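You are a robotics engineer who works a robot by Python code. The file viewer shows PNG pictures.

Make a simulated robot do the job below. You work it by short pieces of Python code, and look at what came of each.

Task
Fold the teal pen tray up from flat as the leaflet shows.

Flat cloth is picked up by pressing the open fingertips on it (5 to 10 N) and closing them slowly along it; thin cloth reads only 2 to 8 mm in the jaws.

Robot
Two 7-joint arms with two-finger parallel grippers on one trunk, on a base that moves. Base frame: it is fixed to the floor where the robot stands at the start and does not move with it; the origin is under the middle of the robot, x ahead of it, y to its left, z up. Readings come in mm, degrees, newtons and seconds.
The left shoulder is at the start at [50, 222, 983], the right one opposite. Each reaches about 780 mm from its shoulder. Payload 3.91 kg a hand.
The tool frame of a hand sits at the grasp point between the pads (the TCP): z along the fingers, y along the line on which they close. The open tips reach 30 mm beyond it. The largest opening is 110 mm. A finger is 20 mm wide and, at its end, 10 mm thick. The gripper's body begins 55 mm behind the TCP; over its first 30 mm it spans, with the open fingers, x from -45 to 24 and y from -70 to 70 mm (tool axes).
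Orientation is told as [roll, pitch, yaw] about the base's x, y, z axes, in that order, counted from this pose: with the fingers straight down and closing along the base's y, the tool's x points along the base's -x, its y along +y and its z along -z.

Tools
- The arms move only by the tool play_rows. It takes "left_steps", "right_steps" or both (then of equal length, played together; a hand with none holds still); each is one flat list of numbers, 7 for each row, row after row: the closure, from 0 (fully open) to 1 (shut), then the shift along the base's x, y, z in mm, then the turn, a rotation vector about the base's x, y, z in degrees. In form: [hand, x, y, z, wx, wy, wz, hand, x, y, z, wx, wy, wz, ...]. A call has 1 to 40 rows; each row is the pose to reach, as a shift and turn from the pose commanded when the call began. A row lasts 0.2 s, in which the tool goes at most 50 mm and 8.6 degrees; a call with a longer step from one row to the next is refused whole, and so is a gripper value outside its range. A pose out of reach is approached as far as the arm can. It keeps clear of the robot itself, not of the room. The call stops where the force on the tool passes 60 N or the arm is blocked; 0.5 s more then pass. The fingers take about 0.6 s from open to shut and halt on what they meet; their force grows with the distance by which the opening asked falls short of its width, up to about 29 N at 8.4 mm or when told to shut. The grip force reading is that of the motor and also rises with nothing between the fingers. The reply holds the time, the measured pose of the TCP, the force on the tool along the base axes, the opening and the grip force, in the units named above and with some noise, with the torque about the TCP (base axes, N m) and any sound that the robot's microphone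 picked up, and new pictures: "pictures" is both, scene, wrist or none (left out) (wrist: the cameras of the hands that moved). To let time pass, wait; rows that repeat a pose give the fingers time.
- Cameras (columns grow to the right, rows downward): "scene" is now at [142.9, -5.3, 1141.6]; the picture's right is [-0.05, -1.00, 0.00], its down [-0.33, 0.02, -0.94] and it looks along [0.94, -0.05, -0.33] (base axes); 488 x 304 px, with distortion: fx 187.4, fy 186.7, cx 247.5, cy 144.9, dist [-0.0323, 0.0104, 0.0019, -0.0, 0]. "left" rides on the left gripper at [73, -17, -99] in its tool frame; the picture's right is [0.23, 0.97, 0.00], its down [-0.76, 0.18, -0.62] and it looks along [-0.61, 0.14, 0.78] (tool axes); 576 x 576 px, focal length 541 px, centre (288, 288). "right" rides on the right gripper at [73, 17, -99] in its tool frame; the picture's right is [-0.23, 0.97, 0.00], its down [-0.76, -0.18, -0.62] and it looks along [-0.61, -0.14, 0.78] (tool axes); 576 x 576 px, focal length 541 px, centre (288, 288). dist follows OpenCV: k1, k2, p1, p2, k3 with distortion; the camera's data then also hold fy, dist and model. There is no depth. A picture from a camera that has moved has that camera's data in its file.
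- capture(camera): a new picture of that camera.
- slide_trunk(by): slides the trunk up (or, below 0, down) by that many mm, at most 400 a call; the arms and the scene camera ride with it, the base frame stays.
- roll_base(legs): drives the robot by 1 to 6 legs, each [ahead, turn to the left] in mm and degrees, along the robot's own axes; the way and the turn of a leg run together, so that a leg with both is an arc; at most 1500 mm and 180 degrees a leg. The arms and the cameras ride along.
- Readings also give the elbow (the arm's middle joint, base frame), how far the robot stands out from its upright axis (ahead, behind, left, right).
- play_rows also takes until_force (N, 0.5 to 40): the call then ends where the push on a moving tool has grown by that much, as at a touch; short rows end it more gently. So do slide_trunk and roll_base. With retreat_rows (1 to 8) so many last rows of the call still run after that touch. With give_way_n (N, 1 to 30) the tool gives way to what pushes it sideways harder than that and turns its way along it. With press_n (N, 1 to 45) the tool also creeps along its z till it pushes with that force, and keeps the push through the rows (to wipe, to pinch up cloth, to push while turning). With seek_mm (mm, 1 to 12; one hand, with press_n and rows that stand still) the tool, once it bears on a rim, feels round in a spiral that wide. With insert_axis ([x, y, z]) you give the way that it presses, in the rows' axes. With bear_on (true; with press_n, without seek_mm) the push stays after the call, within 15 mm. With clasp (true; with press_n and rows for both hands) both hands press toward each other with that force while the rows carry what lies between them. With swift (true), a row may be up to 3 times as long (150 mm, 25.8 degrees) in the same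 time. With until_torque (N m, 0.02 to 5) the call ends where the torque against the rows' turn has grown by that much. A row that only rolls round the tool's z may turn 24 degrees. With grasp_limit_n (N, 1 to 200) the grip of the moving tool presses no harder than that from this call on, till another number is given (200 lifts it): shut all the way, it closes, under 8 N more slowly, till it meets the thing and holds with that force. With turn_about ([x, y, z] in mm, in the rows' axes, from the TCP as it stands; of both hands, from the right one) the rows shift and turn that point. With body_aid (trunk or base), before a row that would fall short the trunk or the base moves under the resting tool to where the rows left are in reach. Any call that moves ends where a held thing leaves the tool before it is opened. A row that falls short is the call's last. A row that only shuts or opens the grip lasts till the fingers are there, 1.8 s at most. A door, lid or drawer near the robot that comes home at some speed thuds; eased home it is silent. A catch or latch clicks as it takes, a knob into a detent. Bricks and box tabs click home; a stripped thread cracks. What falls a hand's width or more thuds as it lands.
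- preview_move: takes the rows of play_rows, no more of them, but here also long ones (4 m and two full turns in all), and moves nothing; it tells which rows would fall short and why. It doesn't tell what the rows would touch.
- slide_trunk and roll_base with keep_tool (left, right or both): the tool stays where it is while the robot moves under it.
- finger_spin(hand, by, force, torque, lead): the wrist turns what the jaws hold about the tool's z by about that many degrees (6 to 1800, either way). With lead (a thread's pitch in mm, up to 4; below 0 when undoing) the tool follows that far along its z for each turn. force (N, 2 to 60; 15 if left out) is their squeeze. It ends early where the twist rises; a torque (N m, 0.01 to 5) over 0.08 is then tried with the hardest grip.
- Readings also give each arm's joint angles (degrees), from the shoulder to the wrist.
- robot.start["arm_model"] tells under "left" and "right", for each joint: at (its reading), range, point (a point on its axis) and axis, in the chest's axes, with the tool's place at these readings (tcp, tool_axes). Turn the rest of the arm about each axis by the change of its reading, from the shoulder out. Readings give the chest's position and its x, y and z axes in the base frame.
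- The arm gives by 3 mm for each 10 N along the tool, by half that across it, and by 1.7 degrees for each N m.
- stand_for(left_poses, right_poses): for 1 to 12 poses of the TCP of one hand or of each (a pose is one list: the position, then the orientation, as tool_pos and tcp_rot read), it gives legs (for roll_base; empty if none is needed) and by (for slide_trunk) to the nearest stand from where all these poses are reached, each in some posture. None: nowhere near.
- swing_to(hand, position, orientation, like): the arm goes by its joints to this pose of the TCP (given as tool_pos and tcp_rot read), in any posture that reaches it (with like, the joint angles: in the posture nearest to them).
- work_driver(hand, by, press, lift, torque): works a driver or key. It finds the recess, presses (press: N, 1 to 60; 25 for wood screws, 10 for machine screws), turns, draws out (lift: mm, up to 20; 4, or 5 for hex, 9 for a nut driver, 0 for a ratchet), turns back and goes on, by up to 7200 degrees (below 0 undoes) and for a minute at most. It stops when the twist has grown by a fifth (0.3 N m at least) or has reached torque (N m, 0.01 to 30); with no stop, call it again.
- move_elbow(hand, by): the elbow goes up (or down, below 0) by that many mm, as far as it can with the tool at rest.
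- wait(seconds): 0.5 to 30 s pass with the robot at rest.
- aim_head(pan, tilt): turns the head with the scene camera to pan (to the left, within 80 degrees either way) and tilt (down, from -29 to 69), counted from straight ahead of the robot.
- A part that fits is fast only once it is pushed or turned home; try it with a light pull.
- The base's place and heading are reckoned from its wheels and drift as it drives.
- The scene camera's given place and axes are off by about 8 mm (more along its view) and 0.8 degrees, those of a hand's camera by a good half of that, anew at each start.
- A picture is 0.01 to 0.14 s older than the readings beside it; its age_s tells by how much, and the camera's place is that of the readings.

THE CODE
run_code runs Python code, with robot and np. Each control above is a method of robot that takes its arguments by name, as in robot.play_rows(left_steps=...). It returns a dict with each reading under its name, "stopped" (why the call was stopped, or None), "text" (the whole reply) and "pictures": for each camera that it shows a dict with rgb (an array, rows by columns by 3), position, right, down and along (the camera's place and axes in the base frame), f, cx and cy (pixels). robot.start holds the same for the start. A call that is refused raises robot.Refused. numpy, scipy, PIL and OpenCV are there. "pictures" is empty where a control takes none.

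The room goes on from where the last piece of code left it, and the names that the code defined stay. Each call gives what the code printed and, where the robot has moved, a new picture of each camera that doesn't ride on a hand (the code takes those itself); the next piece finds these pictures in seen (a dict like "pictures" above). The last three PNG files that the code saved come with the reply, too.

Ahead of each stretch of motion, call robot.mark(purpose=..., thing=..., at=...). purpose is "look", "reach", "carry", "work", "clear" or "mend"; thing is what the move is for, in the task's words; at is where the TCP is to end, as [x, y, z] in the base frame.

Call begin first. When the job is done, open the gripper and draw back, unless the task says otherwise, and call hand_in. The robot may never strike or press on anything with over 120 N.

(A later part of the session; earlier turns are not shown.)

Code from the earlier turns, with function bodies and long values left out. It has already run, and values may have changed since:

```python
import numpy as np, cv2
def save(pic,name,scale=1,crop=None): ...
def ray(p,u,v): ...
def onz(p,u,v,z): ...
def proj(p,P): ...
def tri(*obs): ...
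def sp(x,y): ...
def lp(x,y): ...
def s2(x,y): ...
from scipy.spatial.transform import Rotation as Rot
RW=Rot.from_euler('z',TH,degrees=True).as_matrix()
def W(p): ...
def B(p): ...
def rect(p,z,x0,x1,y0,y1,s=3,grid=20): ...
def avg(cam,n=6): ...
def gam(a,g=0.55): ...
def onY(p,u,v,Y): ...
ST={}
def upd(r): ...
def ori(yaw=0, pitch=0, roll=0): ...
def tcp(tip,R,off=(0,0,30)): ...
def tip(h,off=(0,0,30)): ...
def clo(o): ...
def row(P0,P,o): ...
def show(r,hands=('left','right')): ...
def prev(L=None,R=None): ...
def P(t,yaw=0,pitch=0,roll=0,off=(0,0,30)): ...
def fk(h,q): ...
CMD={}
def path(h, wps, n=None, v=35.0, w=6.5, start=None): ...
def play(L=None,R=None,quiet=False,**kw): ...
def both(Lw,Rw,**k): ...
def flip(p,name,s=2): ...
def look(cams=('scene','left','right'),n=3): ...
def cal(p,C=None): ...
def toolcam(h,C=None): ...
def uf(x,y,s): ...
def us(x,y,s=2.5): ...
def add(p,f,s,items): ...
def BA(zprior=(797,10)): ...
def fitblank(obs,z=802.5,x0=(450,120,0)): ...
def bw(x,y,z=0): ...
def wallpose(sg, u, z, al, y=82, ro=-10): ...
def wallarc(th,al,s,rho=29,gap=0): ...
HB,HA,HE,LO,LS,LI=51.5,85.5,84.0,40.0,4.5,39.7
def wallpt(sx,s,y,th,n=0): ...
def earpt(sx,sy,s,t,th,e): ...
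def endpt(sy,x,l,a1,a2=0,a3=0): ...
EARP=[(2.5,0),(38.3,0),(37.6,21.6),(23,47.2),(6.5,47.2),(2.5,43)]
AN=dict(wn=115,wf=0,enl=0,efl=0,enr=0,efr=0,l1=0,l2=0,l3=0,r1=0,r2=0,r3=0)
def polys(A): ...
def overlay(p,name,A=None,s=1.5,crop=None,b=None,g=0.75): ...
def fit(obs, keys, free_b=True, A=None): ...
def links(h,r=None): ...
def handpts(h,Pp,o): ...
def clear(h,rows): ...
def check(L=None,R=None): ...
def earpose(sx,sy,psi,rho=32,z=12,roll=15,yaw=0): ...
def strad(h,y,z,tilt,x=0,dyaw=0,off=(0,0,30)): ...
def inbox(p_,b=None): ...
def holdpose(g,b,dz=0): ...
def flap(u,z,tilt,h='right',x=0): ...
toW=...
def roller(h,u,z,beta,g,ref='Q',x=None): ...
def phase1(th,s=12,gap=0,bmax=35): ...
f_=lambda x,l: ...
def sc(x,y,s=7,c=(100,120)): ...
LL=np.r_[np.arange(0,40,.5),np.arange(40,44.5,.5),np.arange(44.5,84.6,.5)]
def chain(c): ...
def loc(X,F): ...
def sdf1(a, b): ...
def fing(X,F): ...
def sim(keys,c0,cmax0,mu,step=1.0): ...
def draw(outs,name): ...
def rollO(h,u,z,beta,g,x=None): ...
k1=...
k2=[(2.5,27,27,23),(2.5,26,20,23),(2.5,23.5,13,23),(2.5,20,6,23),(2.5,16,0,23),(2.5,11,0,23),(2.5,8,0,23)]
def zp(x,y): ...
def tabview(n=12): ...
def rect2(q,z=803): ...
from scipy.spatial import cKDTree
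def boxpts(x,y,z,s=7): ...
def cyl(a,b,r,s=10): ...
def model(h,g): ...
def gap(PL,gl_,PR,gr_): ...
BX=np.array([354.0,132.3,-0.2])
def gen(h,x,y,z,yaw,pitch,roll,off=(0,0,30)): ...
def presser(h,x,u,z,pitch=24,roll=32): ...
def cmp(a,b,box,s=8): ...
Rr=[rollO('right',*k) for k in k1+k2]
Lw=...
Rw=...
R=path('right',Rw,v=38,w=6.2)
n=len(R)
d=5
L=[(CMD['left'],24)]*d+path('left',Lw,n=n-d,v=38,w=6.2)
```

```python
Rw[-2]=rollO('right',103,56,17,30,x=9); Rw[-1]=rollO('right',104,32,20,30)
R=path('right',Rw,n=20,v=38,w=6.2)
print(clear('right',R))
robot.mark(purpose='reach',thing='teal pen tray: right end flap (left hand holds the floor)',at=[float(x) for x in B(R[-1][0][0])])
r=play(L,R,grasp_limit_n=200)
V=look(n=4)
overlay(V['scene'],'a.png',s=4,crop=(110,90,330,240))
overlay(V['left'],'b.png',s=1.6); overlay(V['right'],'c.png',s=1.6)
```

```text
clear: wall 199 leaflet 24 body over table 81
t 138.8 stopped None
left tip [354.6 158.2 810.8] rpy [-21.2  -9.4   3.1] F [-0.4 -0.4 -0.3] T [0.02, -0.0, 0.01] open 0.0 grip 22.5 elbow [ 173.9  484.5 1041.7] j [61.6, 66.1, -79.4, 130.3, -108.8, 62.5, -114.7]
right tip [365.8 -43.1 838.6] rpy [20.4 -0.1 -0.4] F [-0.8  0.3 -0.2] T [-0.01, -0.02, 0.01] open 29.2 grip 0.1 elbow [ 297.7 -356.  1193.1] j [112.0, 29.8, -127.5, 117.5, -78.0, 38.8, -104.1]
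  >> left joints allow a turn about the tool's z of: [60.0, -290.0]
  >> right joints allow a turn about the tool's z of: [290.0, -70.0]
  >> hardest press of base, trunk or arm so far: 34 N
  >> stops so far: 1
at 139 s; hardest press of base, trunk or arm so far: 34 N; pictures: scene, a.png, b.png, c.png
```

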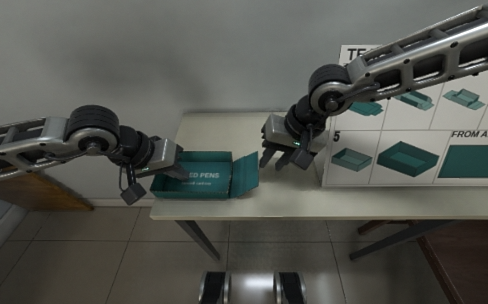

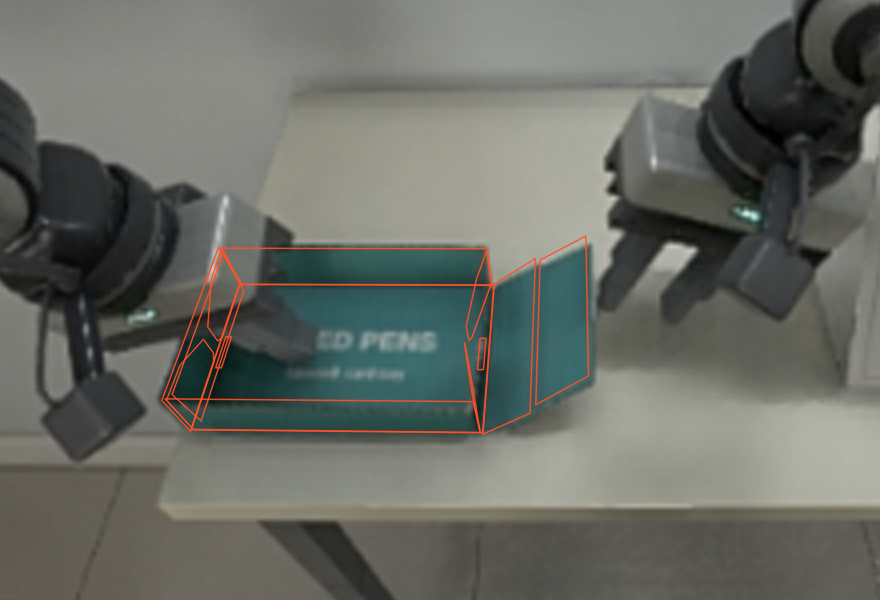

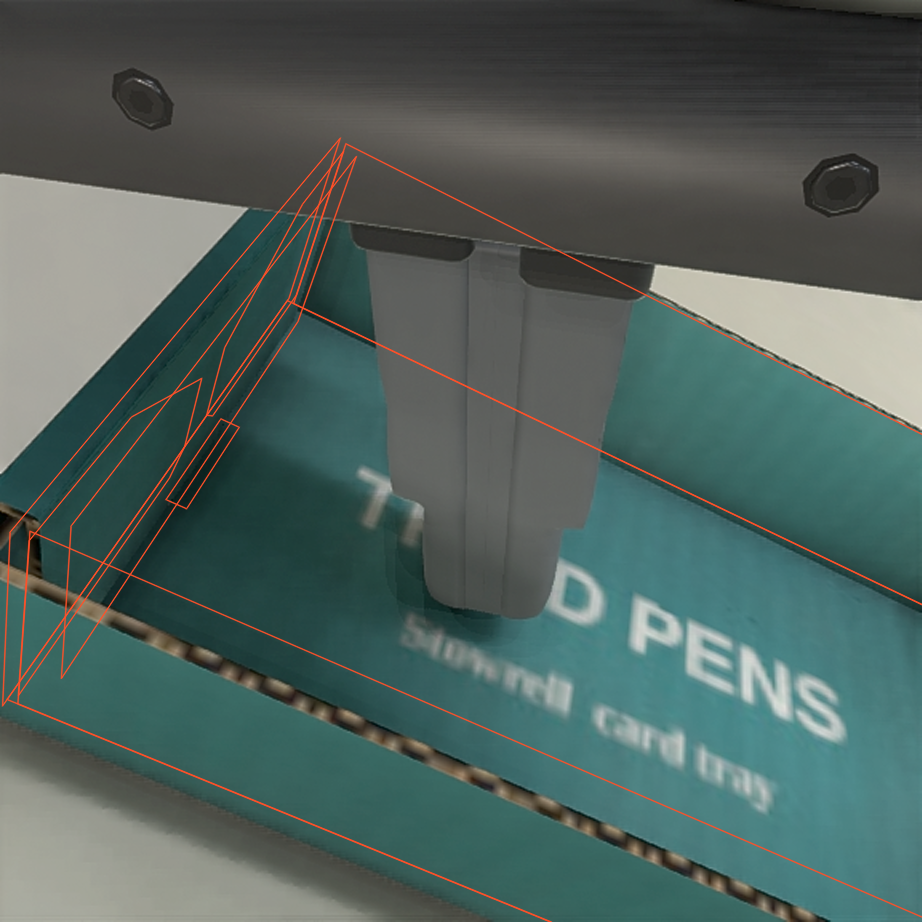

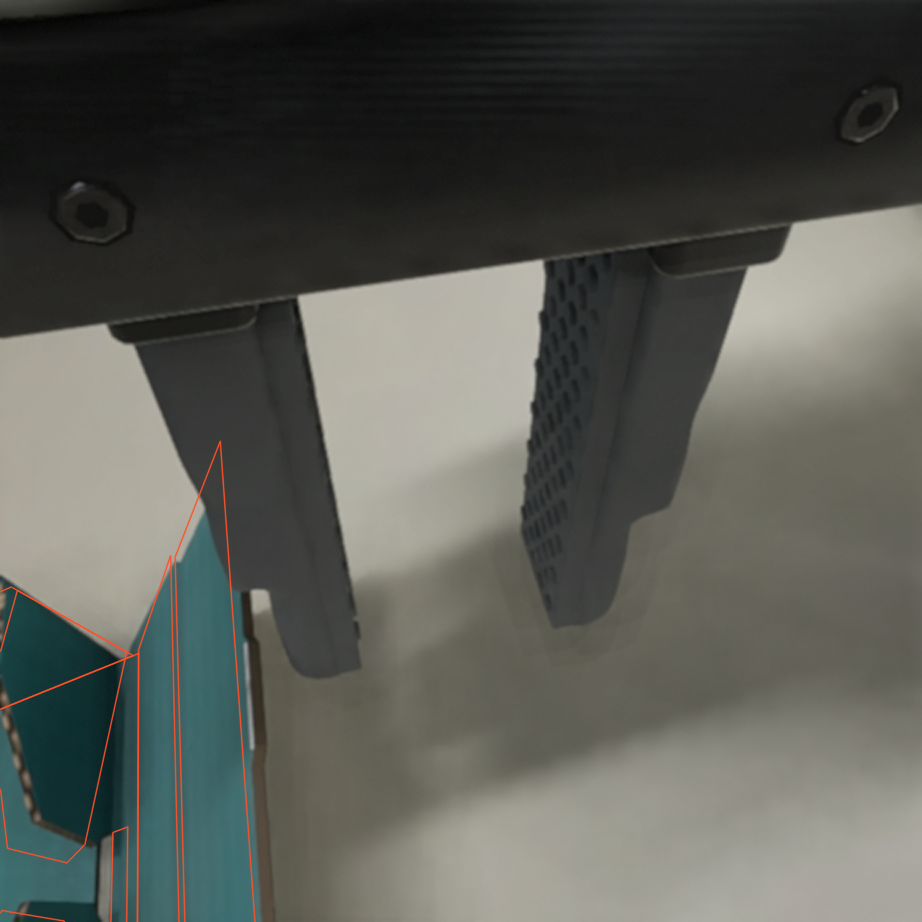

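```python
XO=24
PLh=gen('left',0,25,-2,0,10,-21)
L=path('left',[(PLh,0)],n=3)
R=path('right',[rollO('right',96,27,22,30,x=22)],n=3)
print(clear('right',R))
robot.mark(purpose='work',thing='teal pen tray: fold the right end wall up and roll its inner wall in',at=[float(x) for x in B(rollO('right',*k1[-1])[0][0])])
r=play(L,R)
fz=(np.array(r['left_wrist_force'])@RW)[2]
if 7<abs(fz)<25:
    R=path('right',[rollO('right',90,31,22,30)]+[rollO('right',*k) for k in k1],v=9,w=4)
    print(len(R),clear('right',R),min(gap(PLh,0,p,g) for p,g in R))
    r=play(R=R)
V=look(n=4)
AN.update(wn=82,wf=84,enr=93,efr=93,r1=88,r2=45,r3=45)
overlay(V['scene'],'a.png',s=4,crop=(110,90,330,240))
overlay(V['left'],'b.png',s=1.6); overlay(V['right'],'c.png',s=1.6)
```

```text
clear: wall 189 leaflet 25 body over table 91
t 139.7 stopped None
left tip [354.2 159.2 805.5] rpy [-21.   -9.9   3.4] F [-0.8  3.1 13.8] T [0.08, 0.1, 0.0] open 0.0 grip 23.1 elbow [ 171.7  482.2 1038.3] j [60.7, 65.8, -79.8, 130.0, -110.4, 61.8, -114.0]
right tip [374.7 -34.4 834.8] rpy [21.8  0.1 -0.1] F [0.5 0.5 0. ] T [-0.04, 0.02, 0.02] open 29.2 grip 0.1 elbow [ 304.6 -356.2 1183. ] j [109.6, 29.4, -126.4, 114.6, -76.9, 38.1, -106.8]
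  >> left joints allow a turn about the tool's z of: [60.0, -290.0]
  >> right joints allow a turn about the tool's z of: [300.0, -60.0]
  >> hardest press of base, trunk or arm so far: 34 N
  >> stops so far: 1
13 clear: wall 187 leaflet 32 body over table 75 71.9098531449151
t 142.8 stopped None
left tip [354.3 159.1 805.5] rpy [-20.9  -9.8   3.4] F [-1.   2.9 13.3] T [0.1, 0.1, -0.02] open 0.0 grip 22.9 elbow [ 173.5  483.5 1033.9] j [60.9, 65.8, -79.7, 130.1, -110.1, 62.1, -113.9]
right tip [375.3  56.9 838. ] rpy [33.5 -0.2 -0.4] F [ 0.1 -2.1  2.4] T [0.04, -0.01, -0.02] open 28.8 grip 0.1 elbow [ 326.3 -310.5 1160.6] j [103.9, 20.4, -121.9, 108.9, -78.2, 27.4, -101.7]
  >> right joints allow a turn about the tool's z of: [360.0, -70.0]
  >> hardest press of base, trunk or arm so far: 34 N
  >> stops so far: 1
at 143 s; hardest press of base, trunk or arm so far: 34 N; pictures: scene, a.png, b.png, c.png
```

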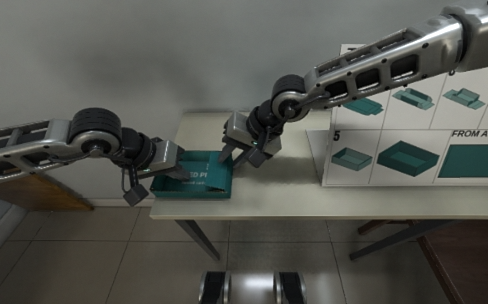

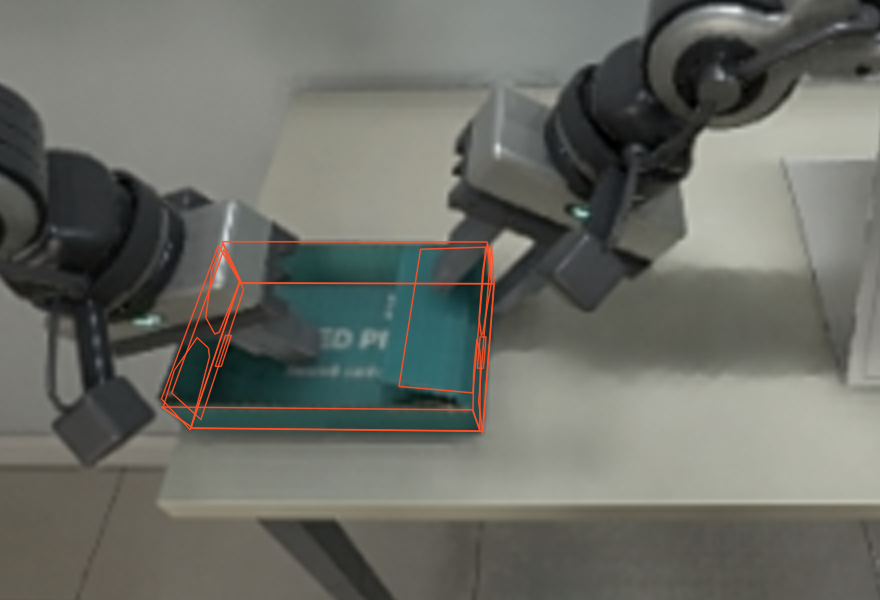

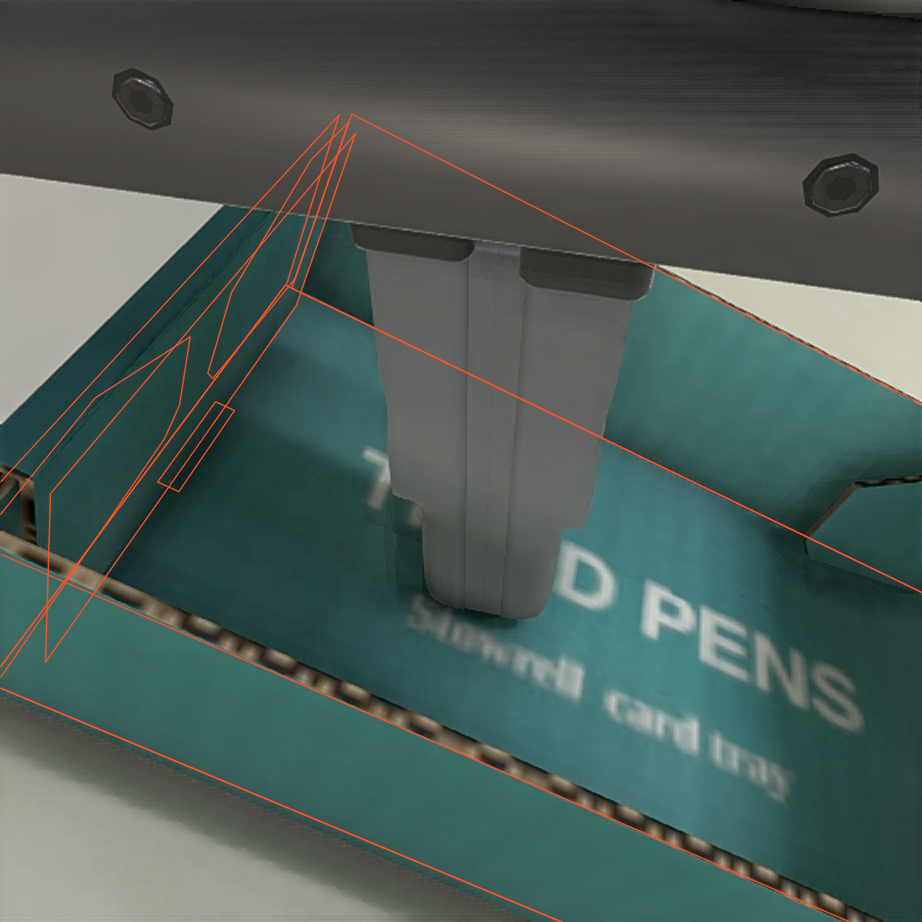

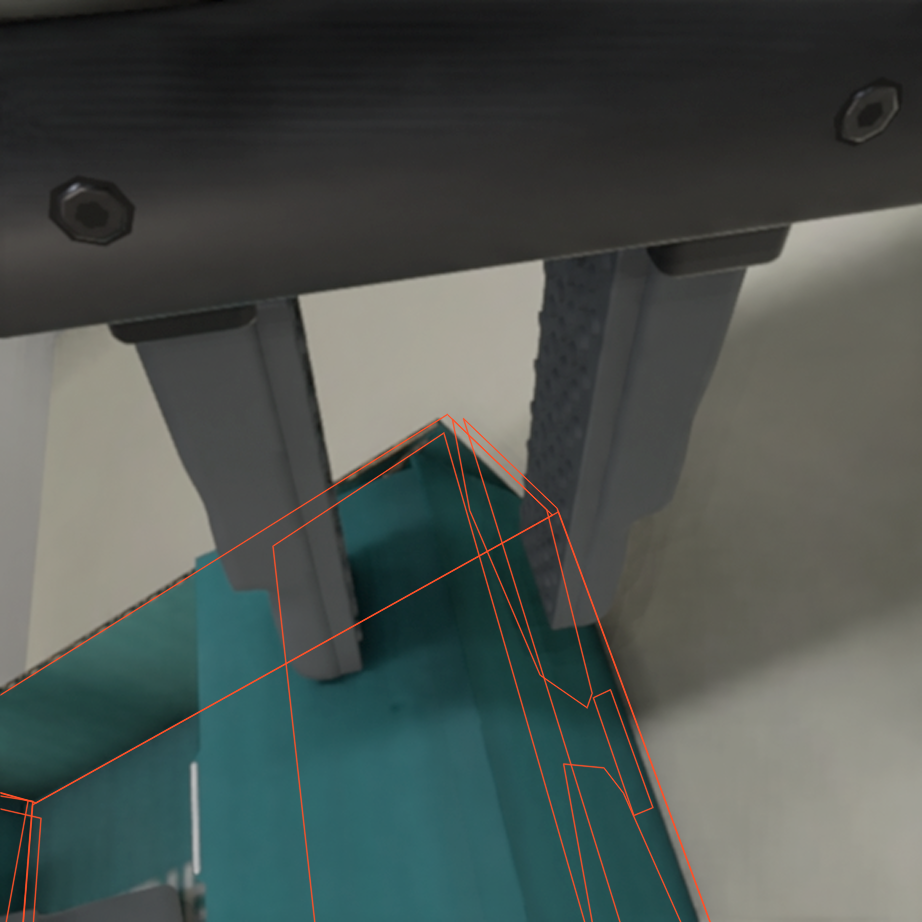

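```python
V=look(n=10)
flip(dict(rgb=gam(V['left']['rgb'],0.6)),'b.png',2); flip(dict(rgb=gam(V['right']['rgb'],0.55)),'c.png',2)
save(dict(rgb=gam(V['scene']['rgb'],0.55)),'a.png',10,(170,135,260,210))
pl=cal(V['left'])
for e in (93,110,130,150,165,175):
    print(e,[np.round((576-0.5-proj(pl,B(toW(earpt(1,-1,s,t,84,e),BX)))[0])*1.6).tolist() for s,t in EARP[2:5]])
print('flap far corner',[np.round((576-0.5-proj(pl,B(toW(endpt(-1,46.2,84.2,a,45,45),BX)))[0])*1.6).tolist() for a in(88,100)])
```

```text
93 [[1120.0, 564.0], [1105.0, 710.0], [1031.0, 757.0]]
110 [[1090.0, 546.0], [1035.0, 667.0], [965.0, 716.0]]
130 [[1054.0, 519.0], [954.0, 602.0], [892.0, 653.0]]
150 [[1023.0, 490.0], [890.0, 533.0], [834.0, 586.0]]
165 [[1005.0, 470.0], [858.0, 488.0], [807.0, 540.0]]
175 [[997.0, 458.0], [845.0, 462.0], [796.0, 514.0]]
flap far corner [[955.0, 419.0], [882.0, 433.0]]
at 143 s; hardest press of base, trunk or arm so far: 34 N; pictures: b.png, c.png, a.png
```

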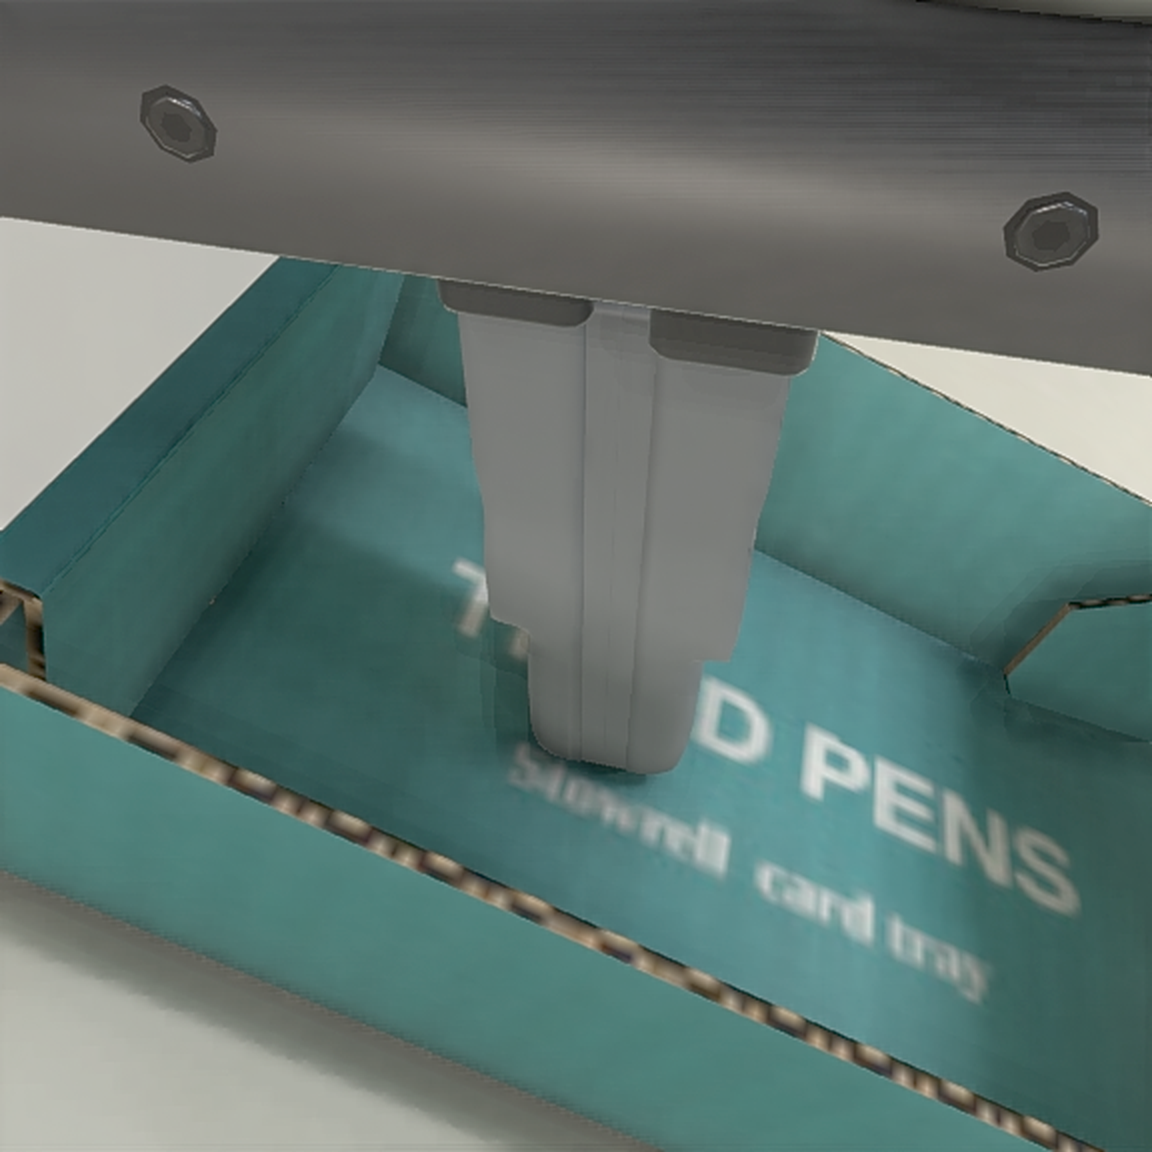

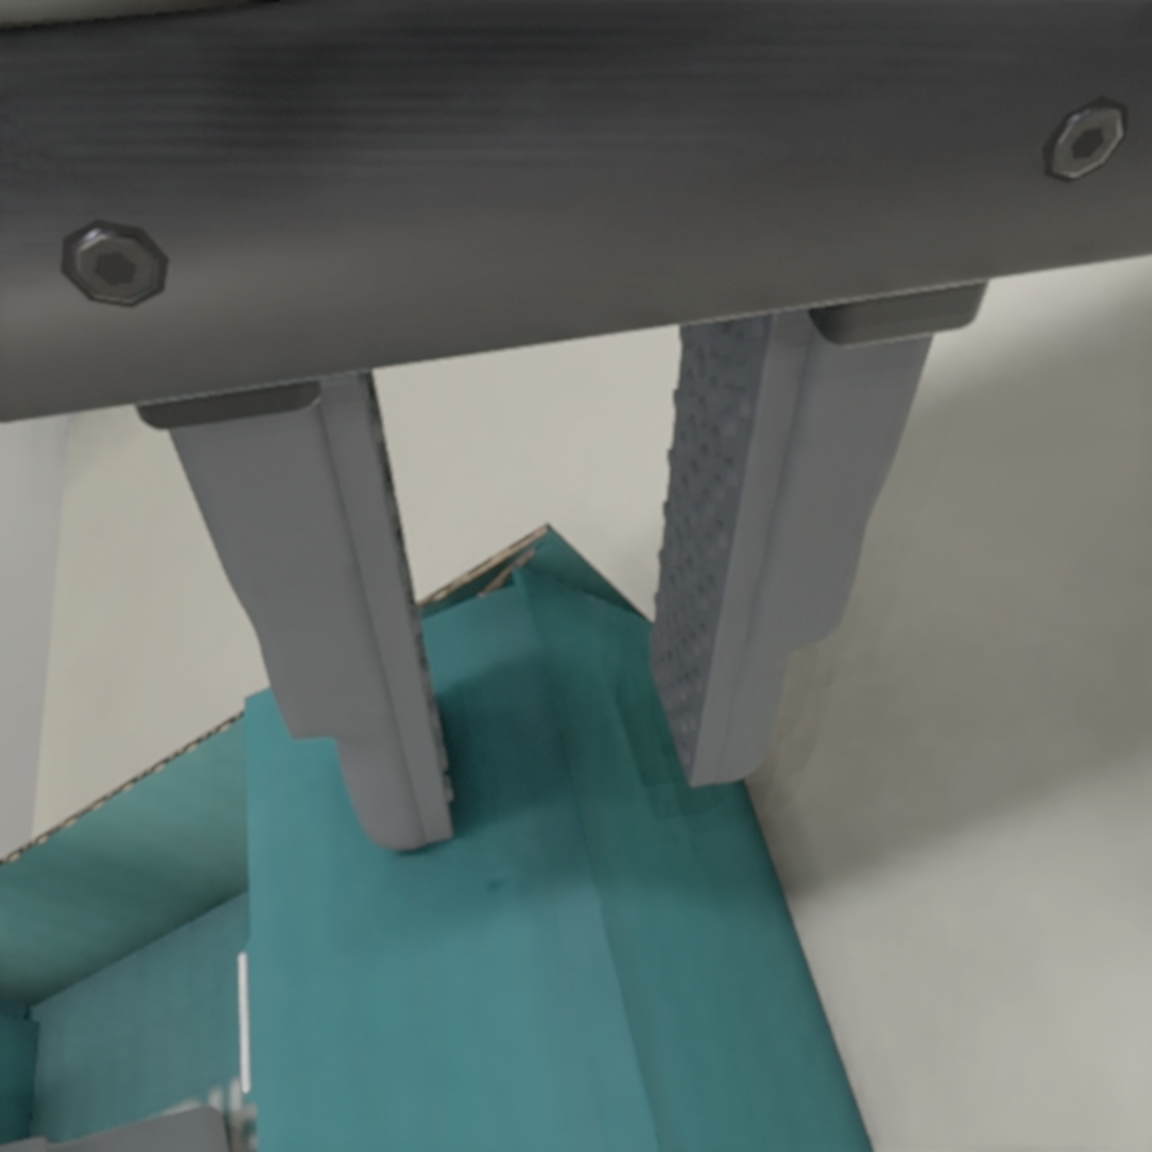

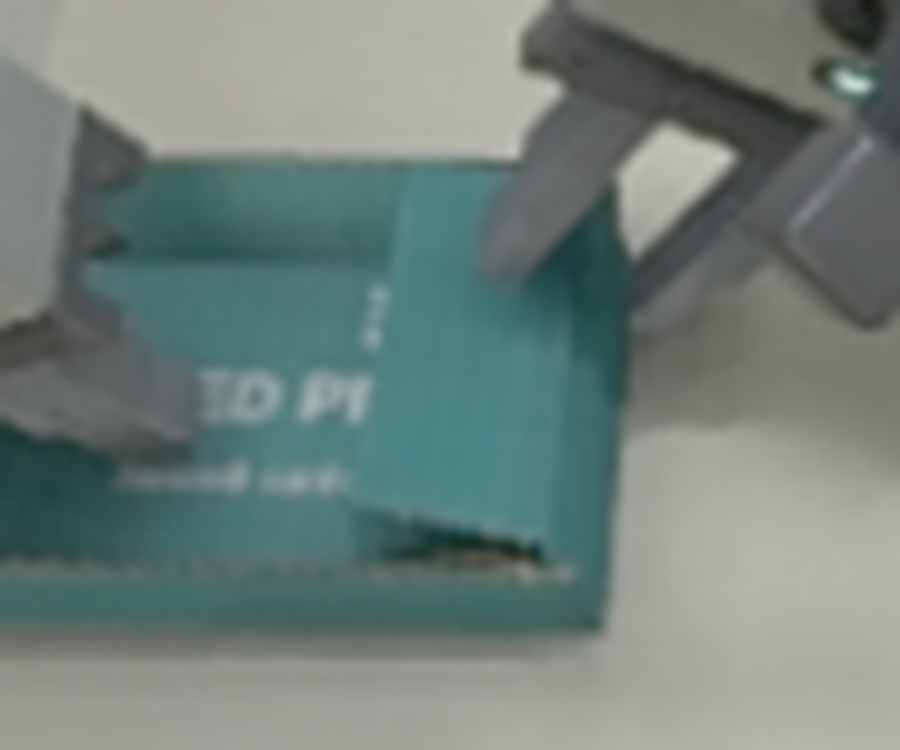

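```python
pr=V['right']; pl=V['left']; ps=V['scene']
obs=[(pr,lambda A:endpt(-1,46.2,84.2,A['r1'],A['r2'],A['r3']),uf(247,697,2)),
     (pr,lambda A:endpt(-1,49,44.5,A['r1'],A['r2'],A['r3']),uf(510,586,2)),
     (pr,lambda A:endpt(-1,52.5,40,A['r1'],A['r2'],A['r3']),uf(522,568,2)),
     (pr,lambda A:wallpt(1,40,-HE,A['wf']),uf(549,526,2)),
     (ps,lambda A:endpt(-1,-46.2,84.2,A['r1'],A['r2'],A['r3']),np.array([170+35.2,135+50.0])-0.5),
     (ps,lambda A:endpt(-1,46.2,84.2,A['r1'],A['r2'],A['r3']),np.array([170+40.5,135+17.3])-0.5)]
b,A=fit(obs,['r1','r2','r3','wf'],free_b=False)
A.update(efr=165,enr=165)
overlay(pr,'c.png',A=A,s=2,g=0.55); overlay(ps,'a.png',A=A,s=10,crop=(170,135,260,210),g=0.55)
t=inbox(ST['right'][0]+ST['right'][1]@np.array([0,14.4,30.])); print('inner pad tip u,z',-t[1]-HA,t[2])
print(LL)
```

```text
box [354.  132.3  -0.2] {'r1': 103.4, 'r2': 63.8, 'r3': -6.0, 'wf': 85.8} res [-3.   1.8  4.5 -2.9 -1.   2.9 -5.5  1.4 -1.8 -0.7 -0.1 -4.2]
inner pad tip u,z -22.191236812655866 43.93142191473078
[ 0.   0.5  1.   1.5  2.   2.5  3.   3.5  4.   4.5  5.   5.5  6.   6.5  7.   7.5  8.   8.5  9.   9.5 10.  10.5 11.  11.5 12.  12.5 13.  13.5 14.  14.5 15.
 15.5 16.  16.5 17.  17.5 18.  18.5 19.  19.5 20.  20.5 21.  21.5 22.  22.5 23.  23.5 24.  24.5 25.  25.5 26.  26.5 27.  27.5 28.  28.5 29.  29.5 30.  30.5
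 31.  31.5 32.  32.5 33.  33.5 34.  34.5 35.  35.5 36.  36.5 37.  37.5 38.  38.5 39.  39.5 40.  40.5 41.  41.5 42.  42.5 43.  43.5 44.  44.5 45.  45.5 46.
 46.5 47.  47.5 48.  48.5 49.  49.5 50.  50.5 51.  51.5 52.  52.5 53.  53.5 54.  54.5 55.  55.5 56.  56.5 57.  57.5 58.  58.5 59.  59.5 60.  60.5 61.  61.5
 62.  62.5 63.  63.5 64.  64.5 65.  65.5 66.  66.5 67.  67.5 68.  68.5 69.  69.5 70.  70.5 71.  71.5 72.  72.5 73.  73.5 74.  74.5 75.  75.5 76.  76.5 77.
 77.5 78.  78.5 79.  79.5 80.  80.5 81.  81.5 82.  82.5 83.  83.5 84.  84.5]
at 143 s; hardest press of base, trunk or arm so far: 34 N; pictures: c.png, a.png
```

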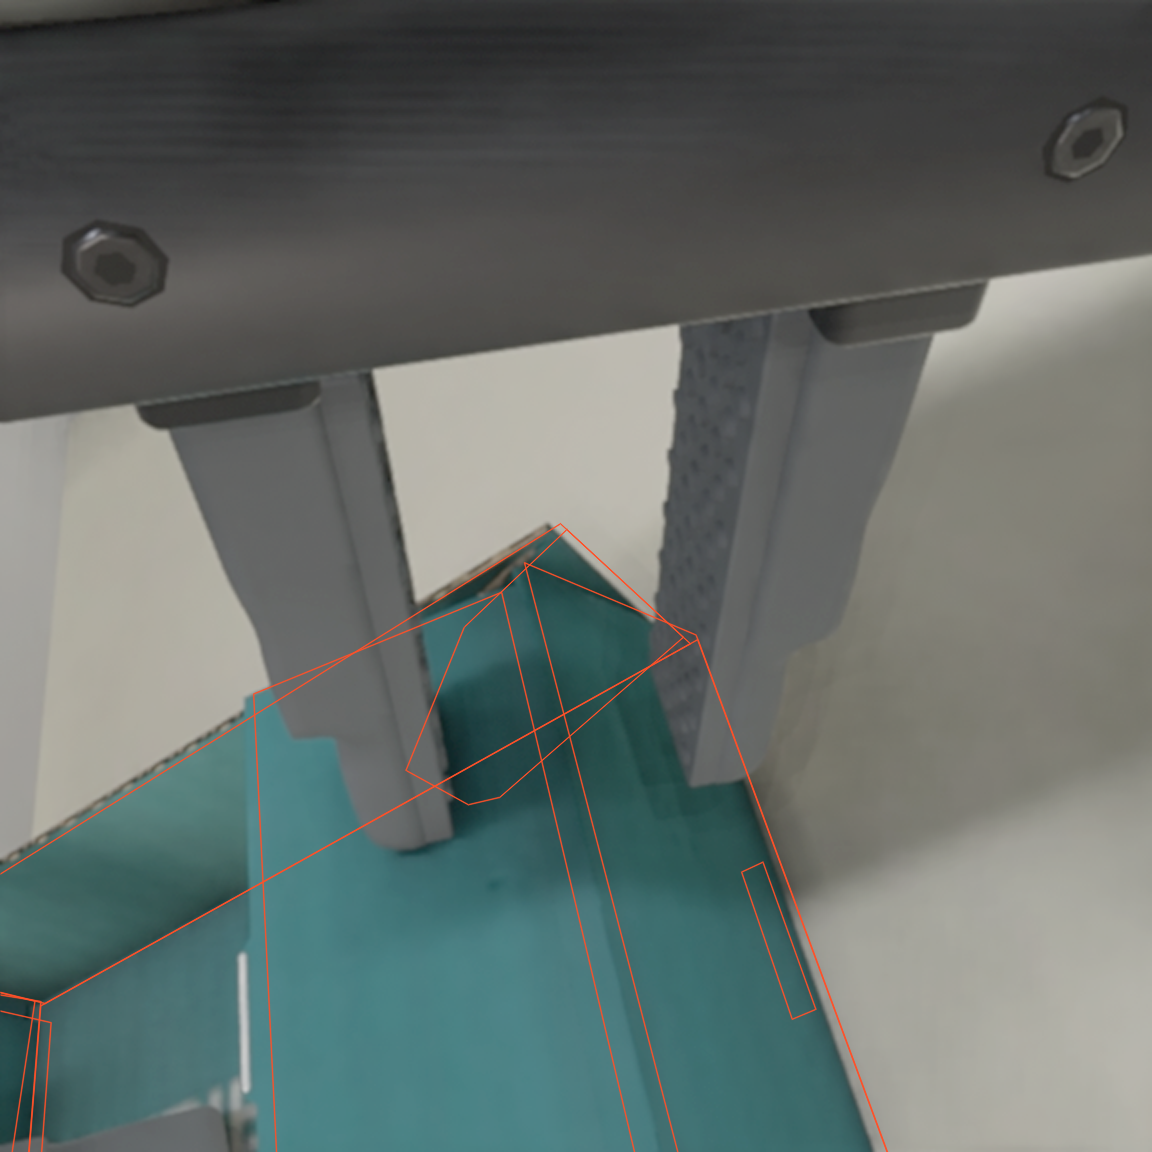

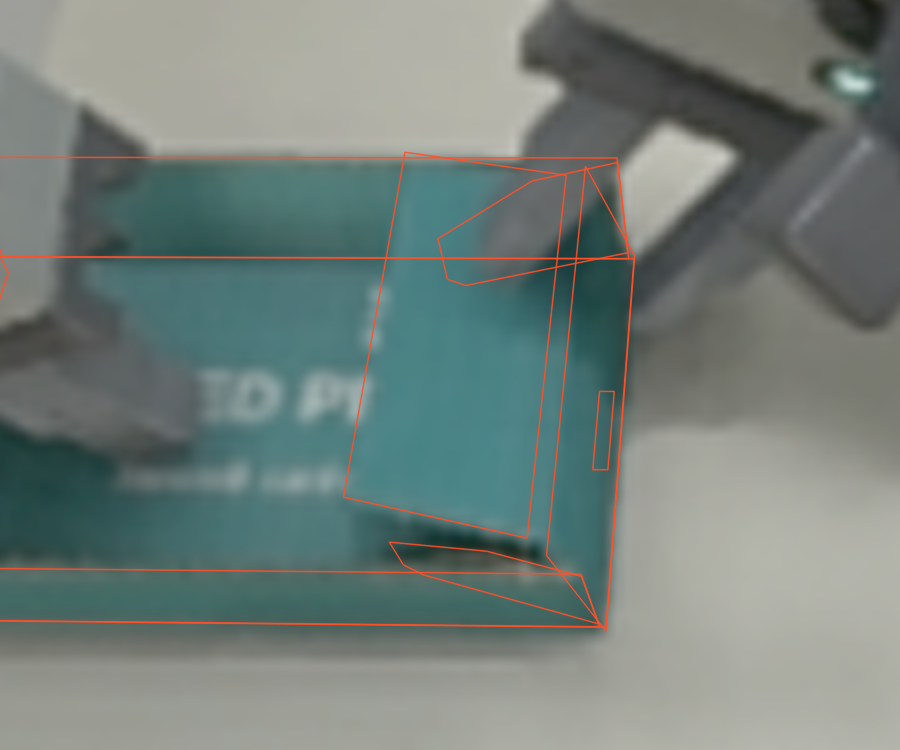

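```python
R=path('right',[rollO('right',2.5,34.3,33,18)],n=4)
R=[(p,g) for (p,_),g in zip(R,(27,24,21,18))]
P0=CMD['right']; P1=R[-1][0]
R=[((P0[0]+(P1[0]-P0[0])*f,P1[1]),g) for f,g in zip((.25,.5,.75,1),(27,24,21,18))]
robot.mark(purpose='mend',thing='teal pen tray: bring the right end wall back upright so the ears swing back',at=[float(x) for x in B(P1[0])])
r=play(R=R)
V=look(n=6)
flip(dict(rgb=gam(V['left']['rgb'],0.6)),'b.png',1.5); flip(dict(rgb=gam(V['right']['rgb'],0.55)),'c.png',2)
save(dict(rgb=gam(V['scene']['rgb'],0.55)),'a.png',10,(170,135,260,210))
```

```text
t 143.8 stopped None
left tip [354.3 159.1 805.5] rpy [-21.   -9.8   3.5] F [-1.7  3.7 12.9] T [0.08, 0.1, -0.06] open 0.0 grip 22.7 elbow [ 173.5  483.5 1033.9] j [60.9, 65.8, -79.7, 130.1, -110.2, 62.1, -113.9]
right tip [375.3  54.1 842.9] rpy [33.6 -0.1 -0.2] F [-0.1  0.1  2.4] T [0.12, -0.01, -0.01] open 18.7 grip 0.4 elbow [ 325.9 -318.3 1162.8] j [104.1, 21.6, -121.5, 109.5, -77.5, 28.0, -102.8]
  >> right joints allow a turn about the tool's z of: [350.0, -70.0]
  >> hardest press of base, trunk or arm so far: 34 N
  >> stops so far: 1
at 147 s; hardest press of base, trunk or arm so far: 34 N; pictures: scene, b.png, c.png, a.png
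```

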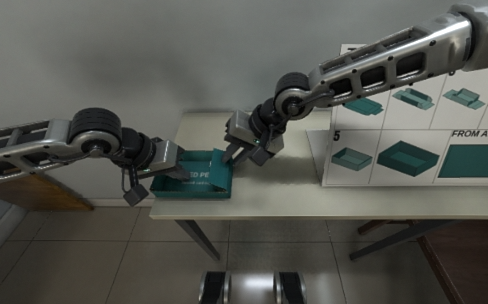

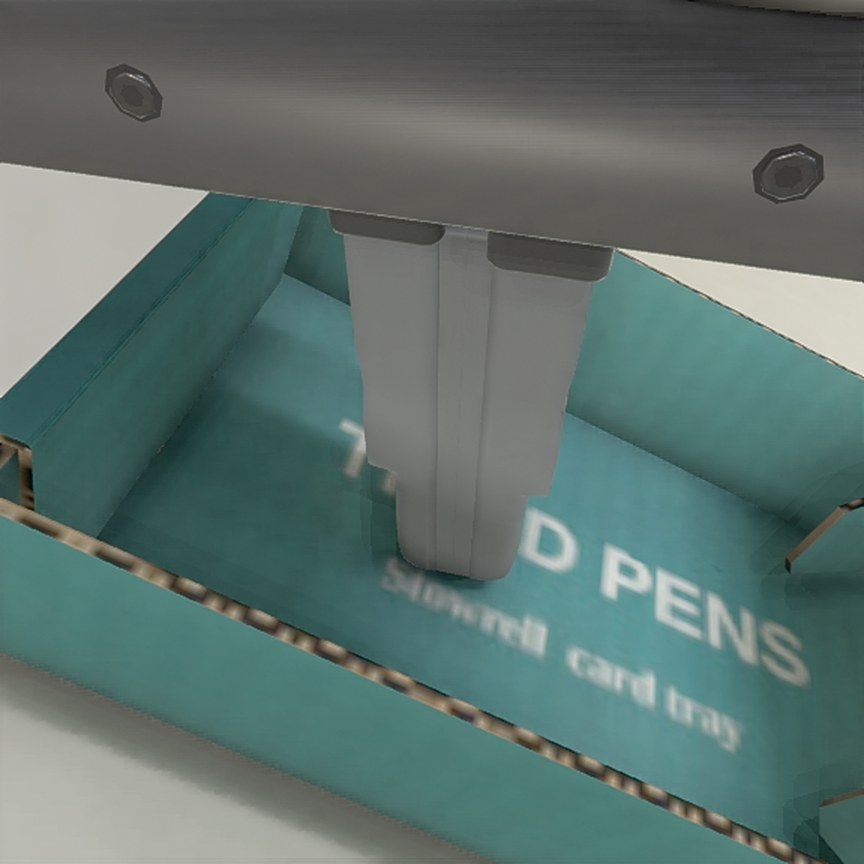

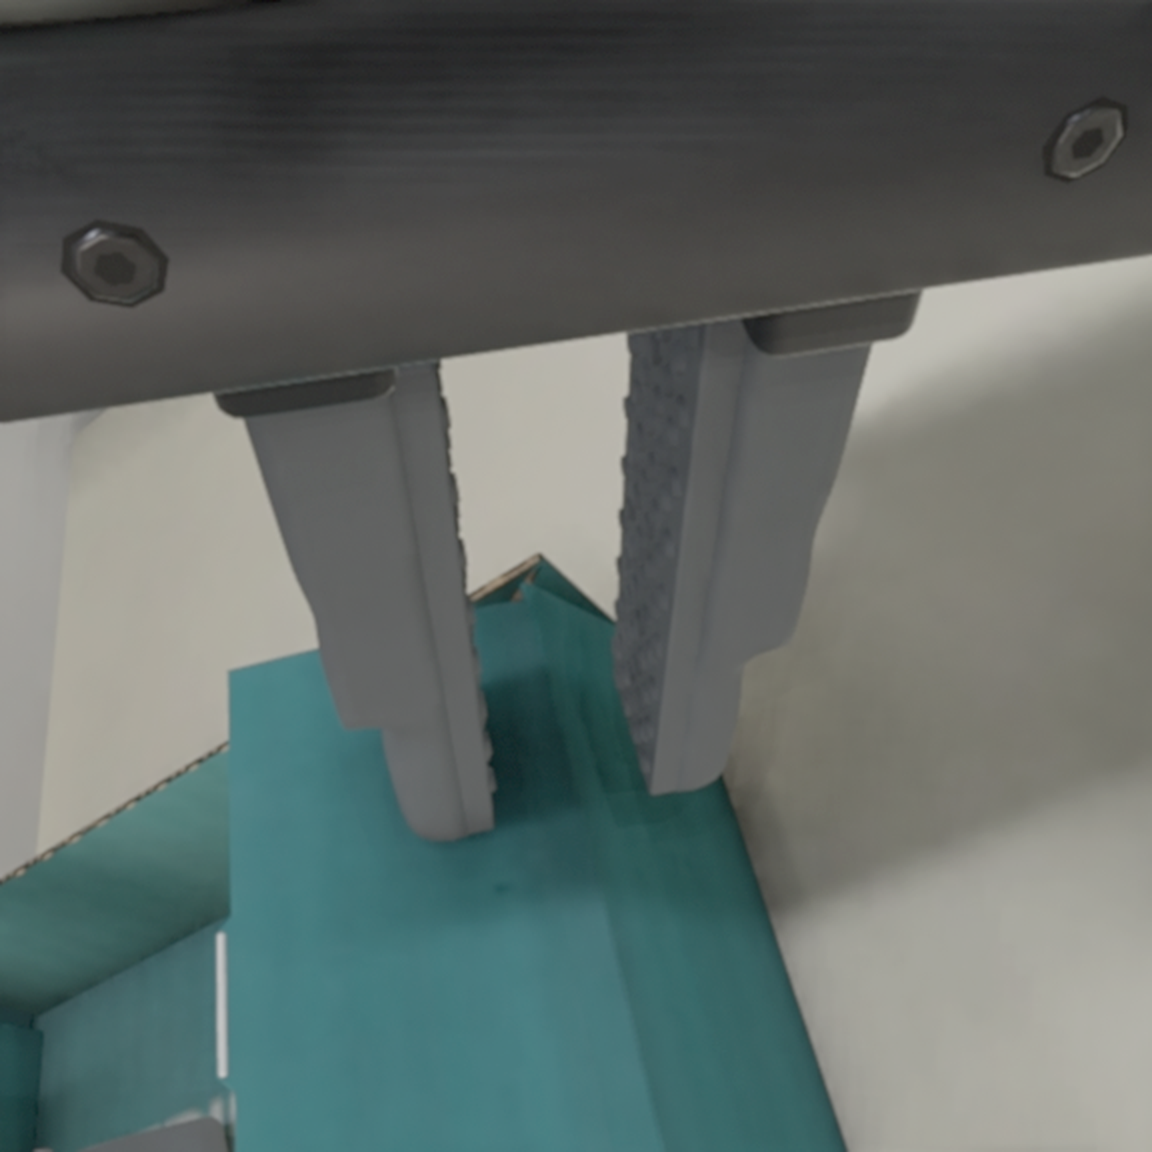

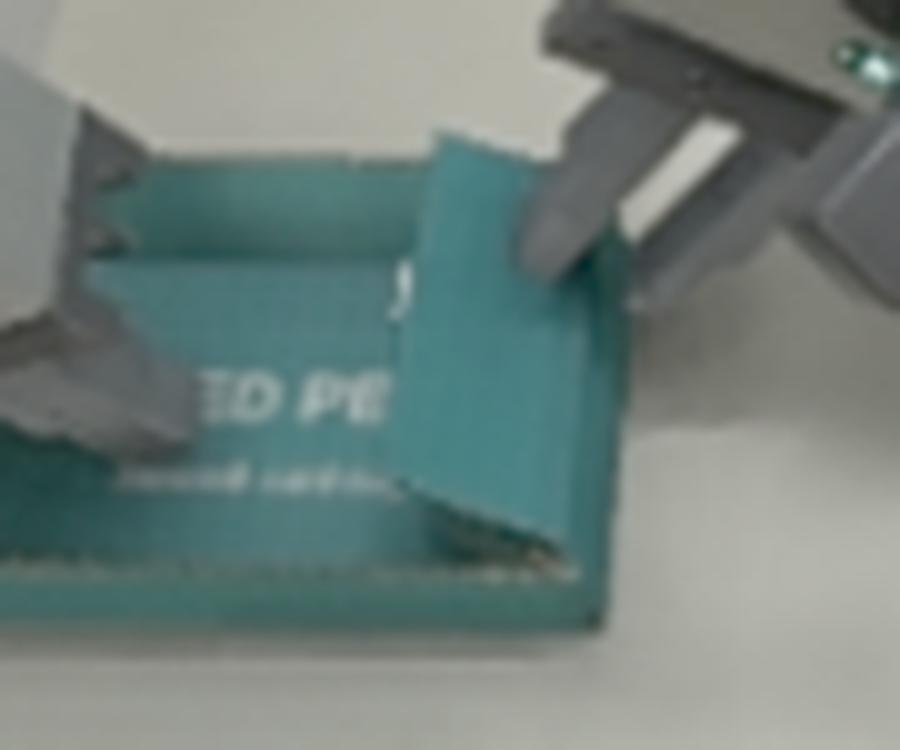

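```python
def rfit(V,far,top,sfar=None,snear=None,wc=None,s=2):
    pr=V['right']; ps=V['scene']
    f=lambda x,l:(lambda A:endpt(-1,x,l,A['r1'],A['r2'],A['r2']))
    obs=[(pr,f(46.2,84.2),uf(*far,s)),(pr,f(52.5,40),uf(*top,s))]
    if wc: obs.append((pr,lambda A:wallpt(1,40,-HE,A['wf']),uf(*wc,s)))
    if sfar: obs+=[(ps,f(46.2,84.2),np.array([170+sfar[0]/10,135+sfar[1]/10])-0.5),(ps,f(-46.2,84.2),np.array([170+snear[0]/10,135+snear[1]/10])-0.5)]
    return fit(obs,['r1','r2','wf'],free_b=False)
b,A=rfit(V,(229,671),(528,580),(440,130),(398,480),(540,554))
def pads():
    g=ST['r']['right_opening']
    for s,nm in((1,'inner'),(-1,'outer')):
        t=inbox(ST['right'][0]+ST['right'][1]@np.array([0,s*g/2,30.])); print(nm,'pad tip u,z %.1f %.1f'%(-t[1]-HA,t[2]),end='; ')
    print()
pads()
pl=cal(V['left'])
for e in (140,145,150,155):
    print(e,[np.round((576-0.5-proj(pl,B(toW(earpt(1,-1,s,t,85,e),BX)))[0])*1.5).tolist() for s,t in EARP[2:5]],[np.round((576-0.5-proj(pl,B(toW(earpt(-1,-1,s,t,83,e),BX)))[0])*1.5).tolist() for s,t in EARP[2:5]])
```

```text
box [354.  132.3  -0.2] {'r1': 98.9, 'r2': 23.7, 'wf': 82.4} res [-2.4  1.  -2.2 -4.4 -5.4  1.1 -0.8 -2.2 -4.  -2.4]
inner pad tip u,z -15.2 46.1; outer pad tip u,z 0.4 35.7; 
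140 [[973.0, 476.0], [860.0, 534.0], [805.0, 582.0]] [[1145.0, 907.0], [916.0, 755.0], [839.0, 780.0]]
145 [[966.0, 469.0], [846.0, 518.0], [792.0, 566.0]] [[1141.0, 916.0], [905.0, 770.0], [827.0, 793.0]]
150 [[959.0, 462.0], [833.0, 503.0], [781.0, 551.0]] [[1138.0, 927.0], [895.0, 787.0], [817.0, 809.0]]
155 [[953.0, 456.0], [822.0, 487.0], [771.0, 536.0]] [[1137.0, 939.0], [887.0, 807.0], [808.0, 828.0]]
at 147 s; hardest press of base, trunk or arm so far: 34 N; pictures: none, as the robot has not moved
```

```python
DO=CMD['right'][0]-ST['right'][0]; print(DO)
def keyI(u,z,beta,g,x=24,pitch=0,h='right'):
    R=Rot.from_euler('z',BX[2],degrees=True).as_matrix()@ori(roll=beta,pitch=pitch)
    return ((tcp(bw(x,-(HA+u),z),R,(0,g/2,30))+DO,R),g)
R=[keyI(-15.2,44.2,33,18),keyI(-14.8,42.6,33,18),keyI(-13.4,42.2,33,16.5),keyI(-11.8,42.1,33,15),keyI(-10.3,42.1,33,15)]
robot.mark(purpose='mend',thing='teal pen tray: bring the right end wall back upright so the ears swing back',at=[float(x) for x in B(R[-1][0][0])])
r=play(R=R); pads()
V=look(n=6)
flip(dict(rgb=gam(V['left']['rgb'],0.6)),'b.png',1.5); flip(dict(rgb=gam(V['right']['rgb'],0.55)),'c.png',2)
save(dict(rgb=gam(V['scene']['rgb'],0.55)),'a.png',10,(170,135,260,210))
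```

```text
[ 2.4 -2.1 -1.5]
t 148.7 stopped None
left tip [354.3 159.  805.5] rpy [-21.   -9.8   3.5] F [-0.5  4.  11.7] T [0.11, 0.07, 0.0] open 0.0 grip 22.6 elbow [ 173.5  483.5 1033.9] j [60.9, 65.7, -79.7, 130.1, -110.2, 62.1, -113.9]
right tip [377.6  51.  840.1] rpy [33.6 -0.3  0. ] F [-0.7  0.8  5. ] T [0.11, 0.01, -0.01] open 15.3 grip 1.7 elbow [ 323.8 -320.1 1160.5] j [103.6, 22.2, -121.2, 109.2, -77.0, 28.6, -104.2]
  >> right joints allow a turn about the tool's z of: [350.0, -70.0]
  >> hardest press of base, trunk or arm so far: 34 N
  >> stops so far: 1
inner pad tip u,z -10.7 42.3; outer pad tip u,z 2.1 33.9;
at 149 s; hardest press of base, trunk or arm so far: 34 N; pictures: scene, b.png, c.png, a.png
```

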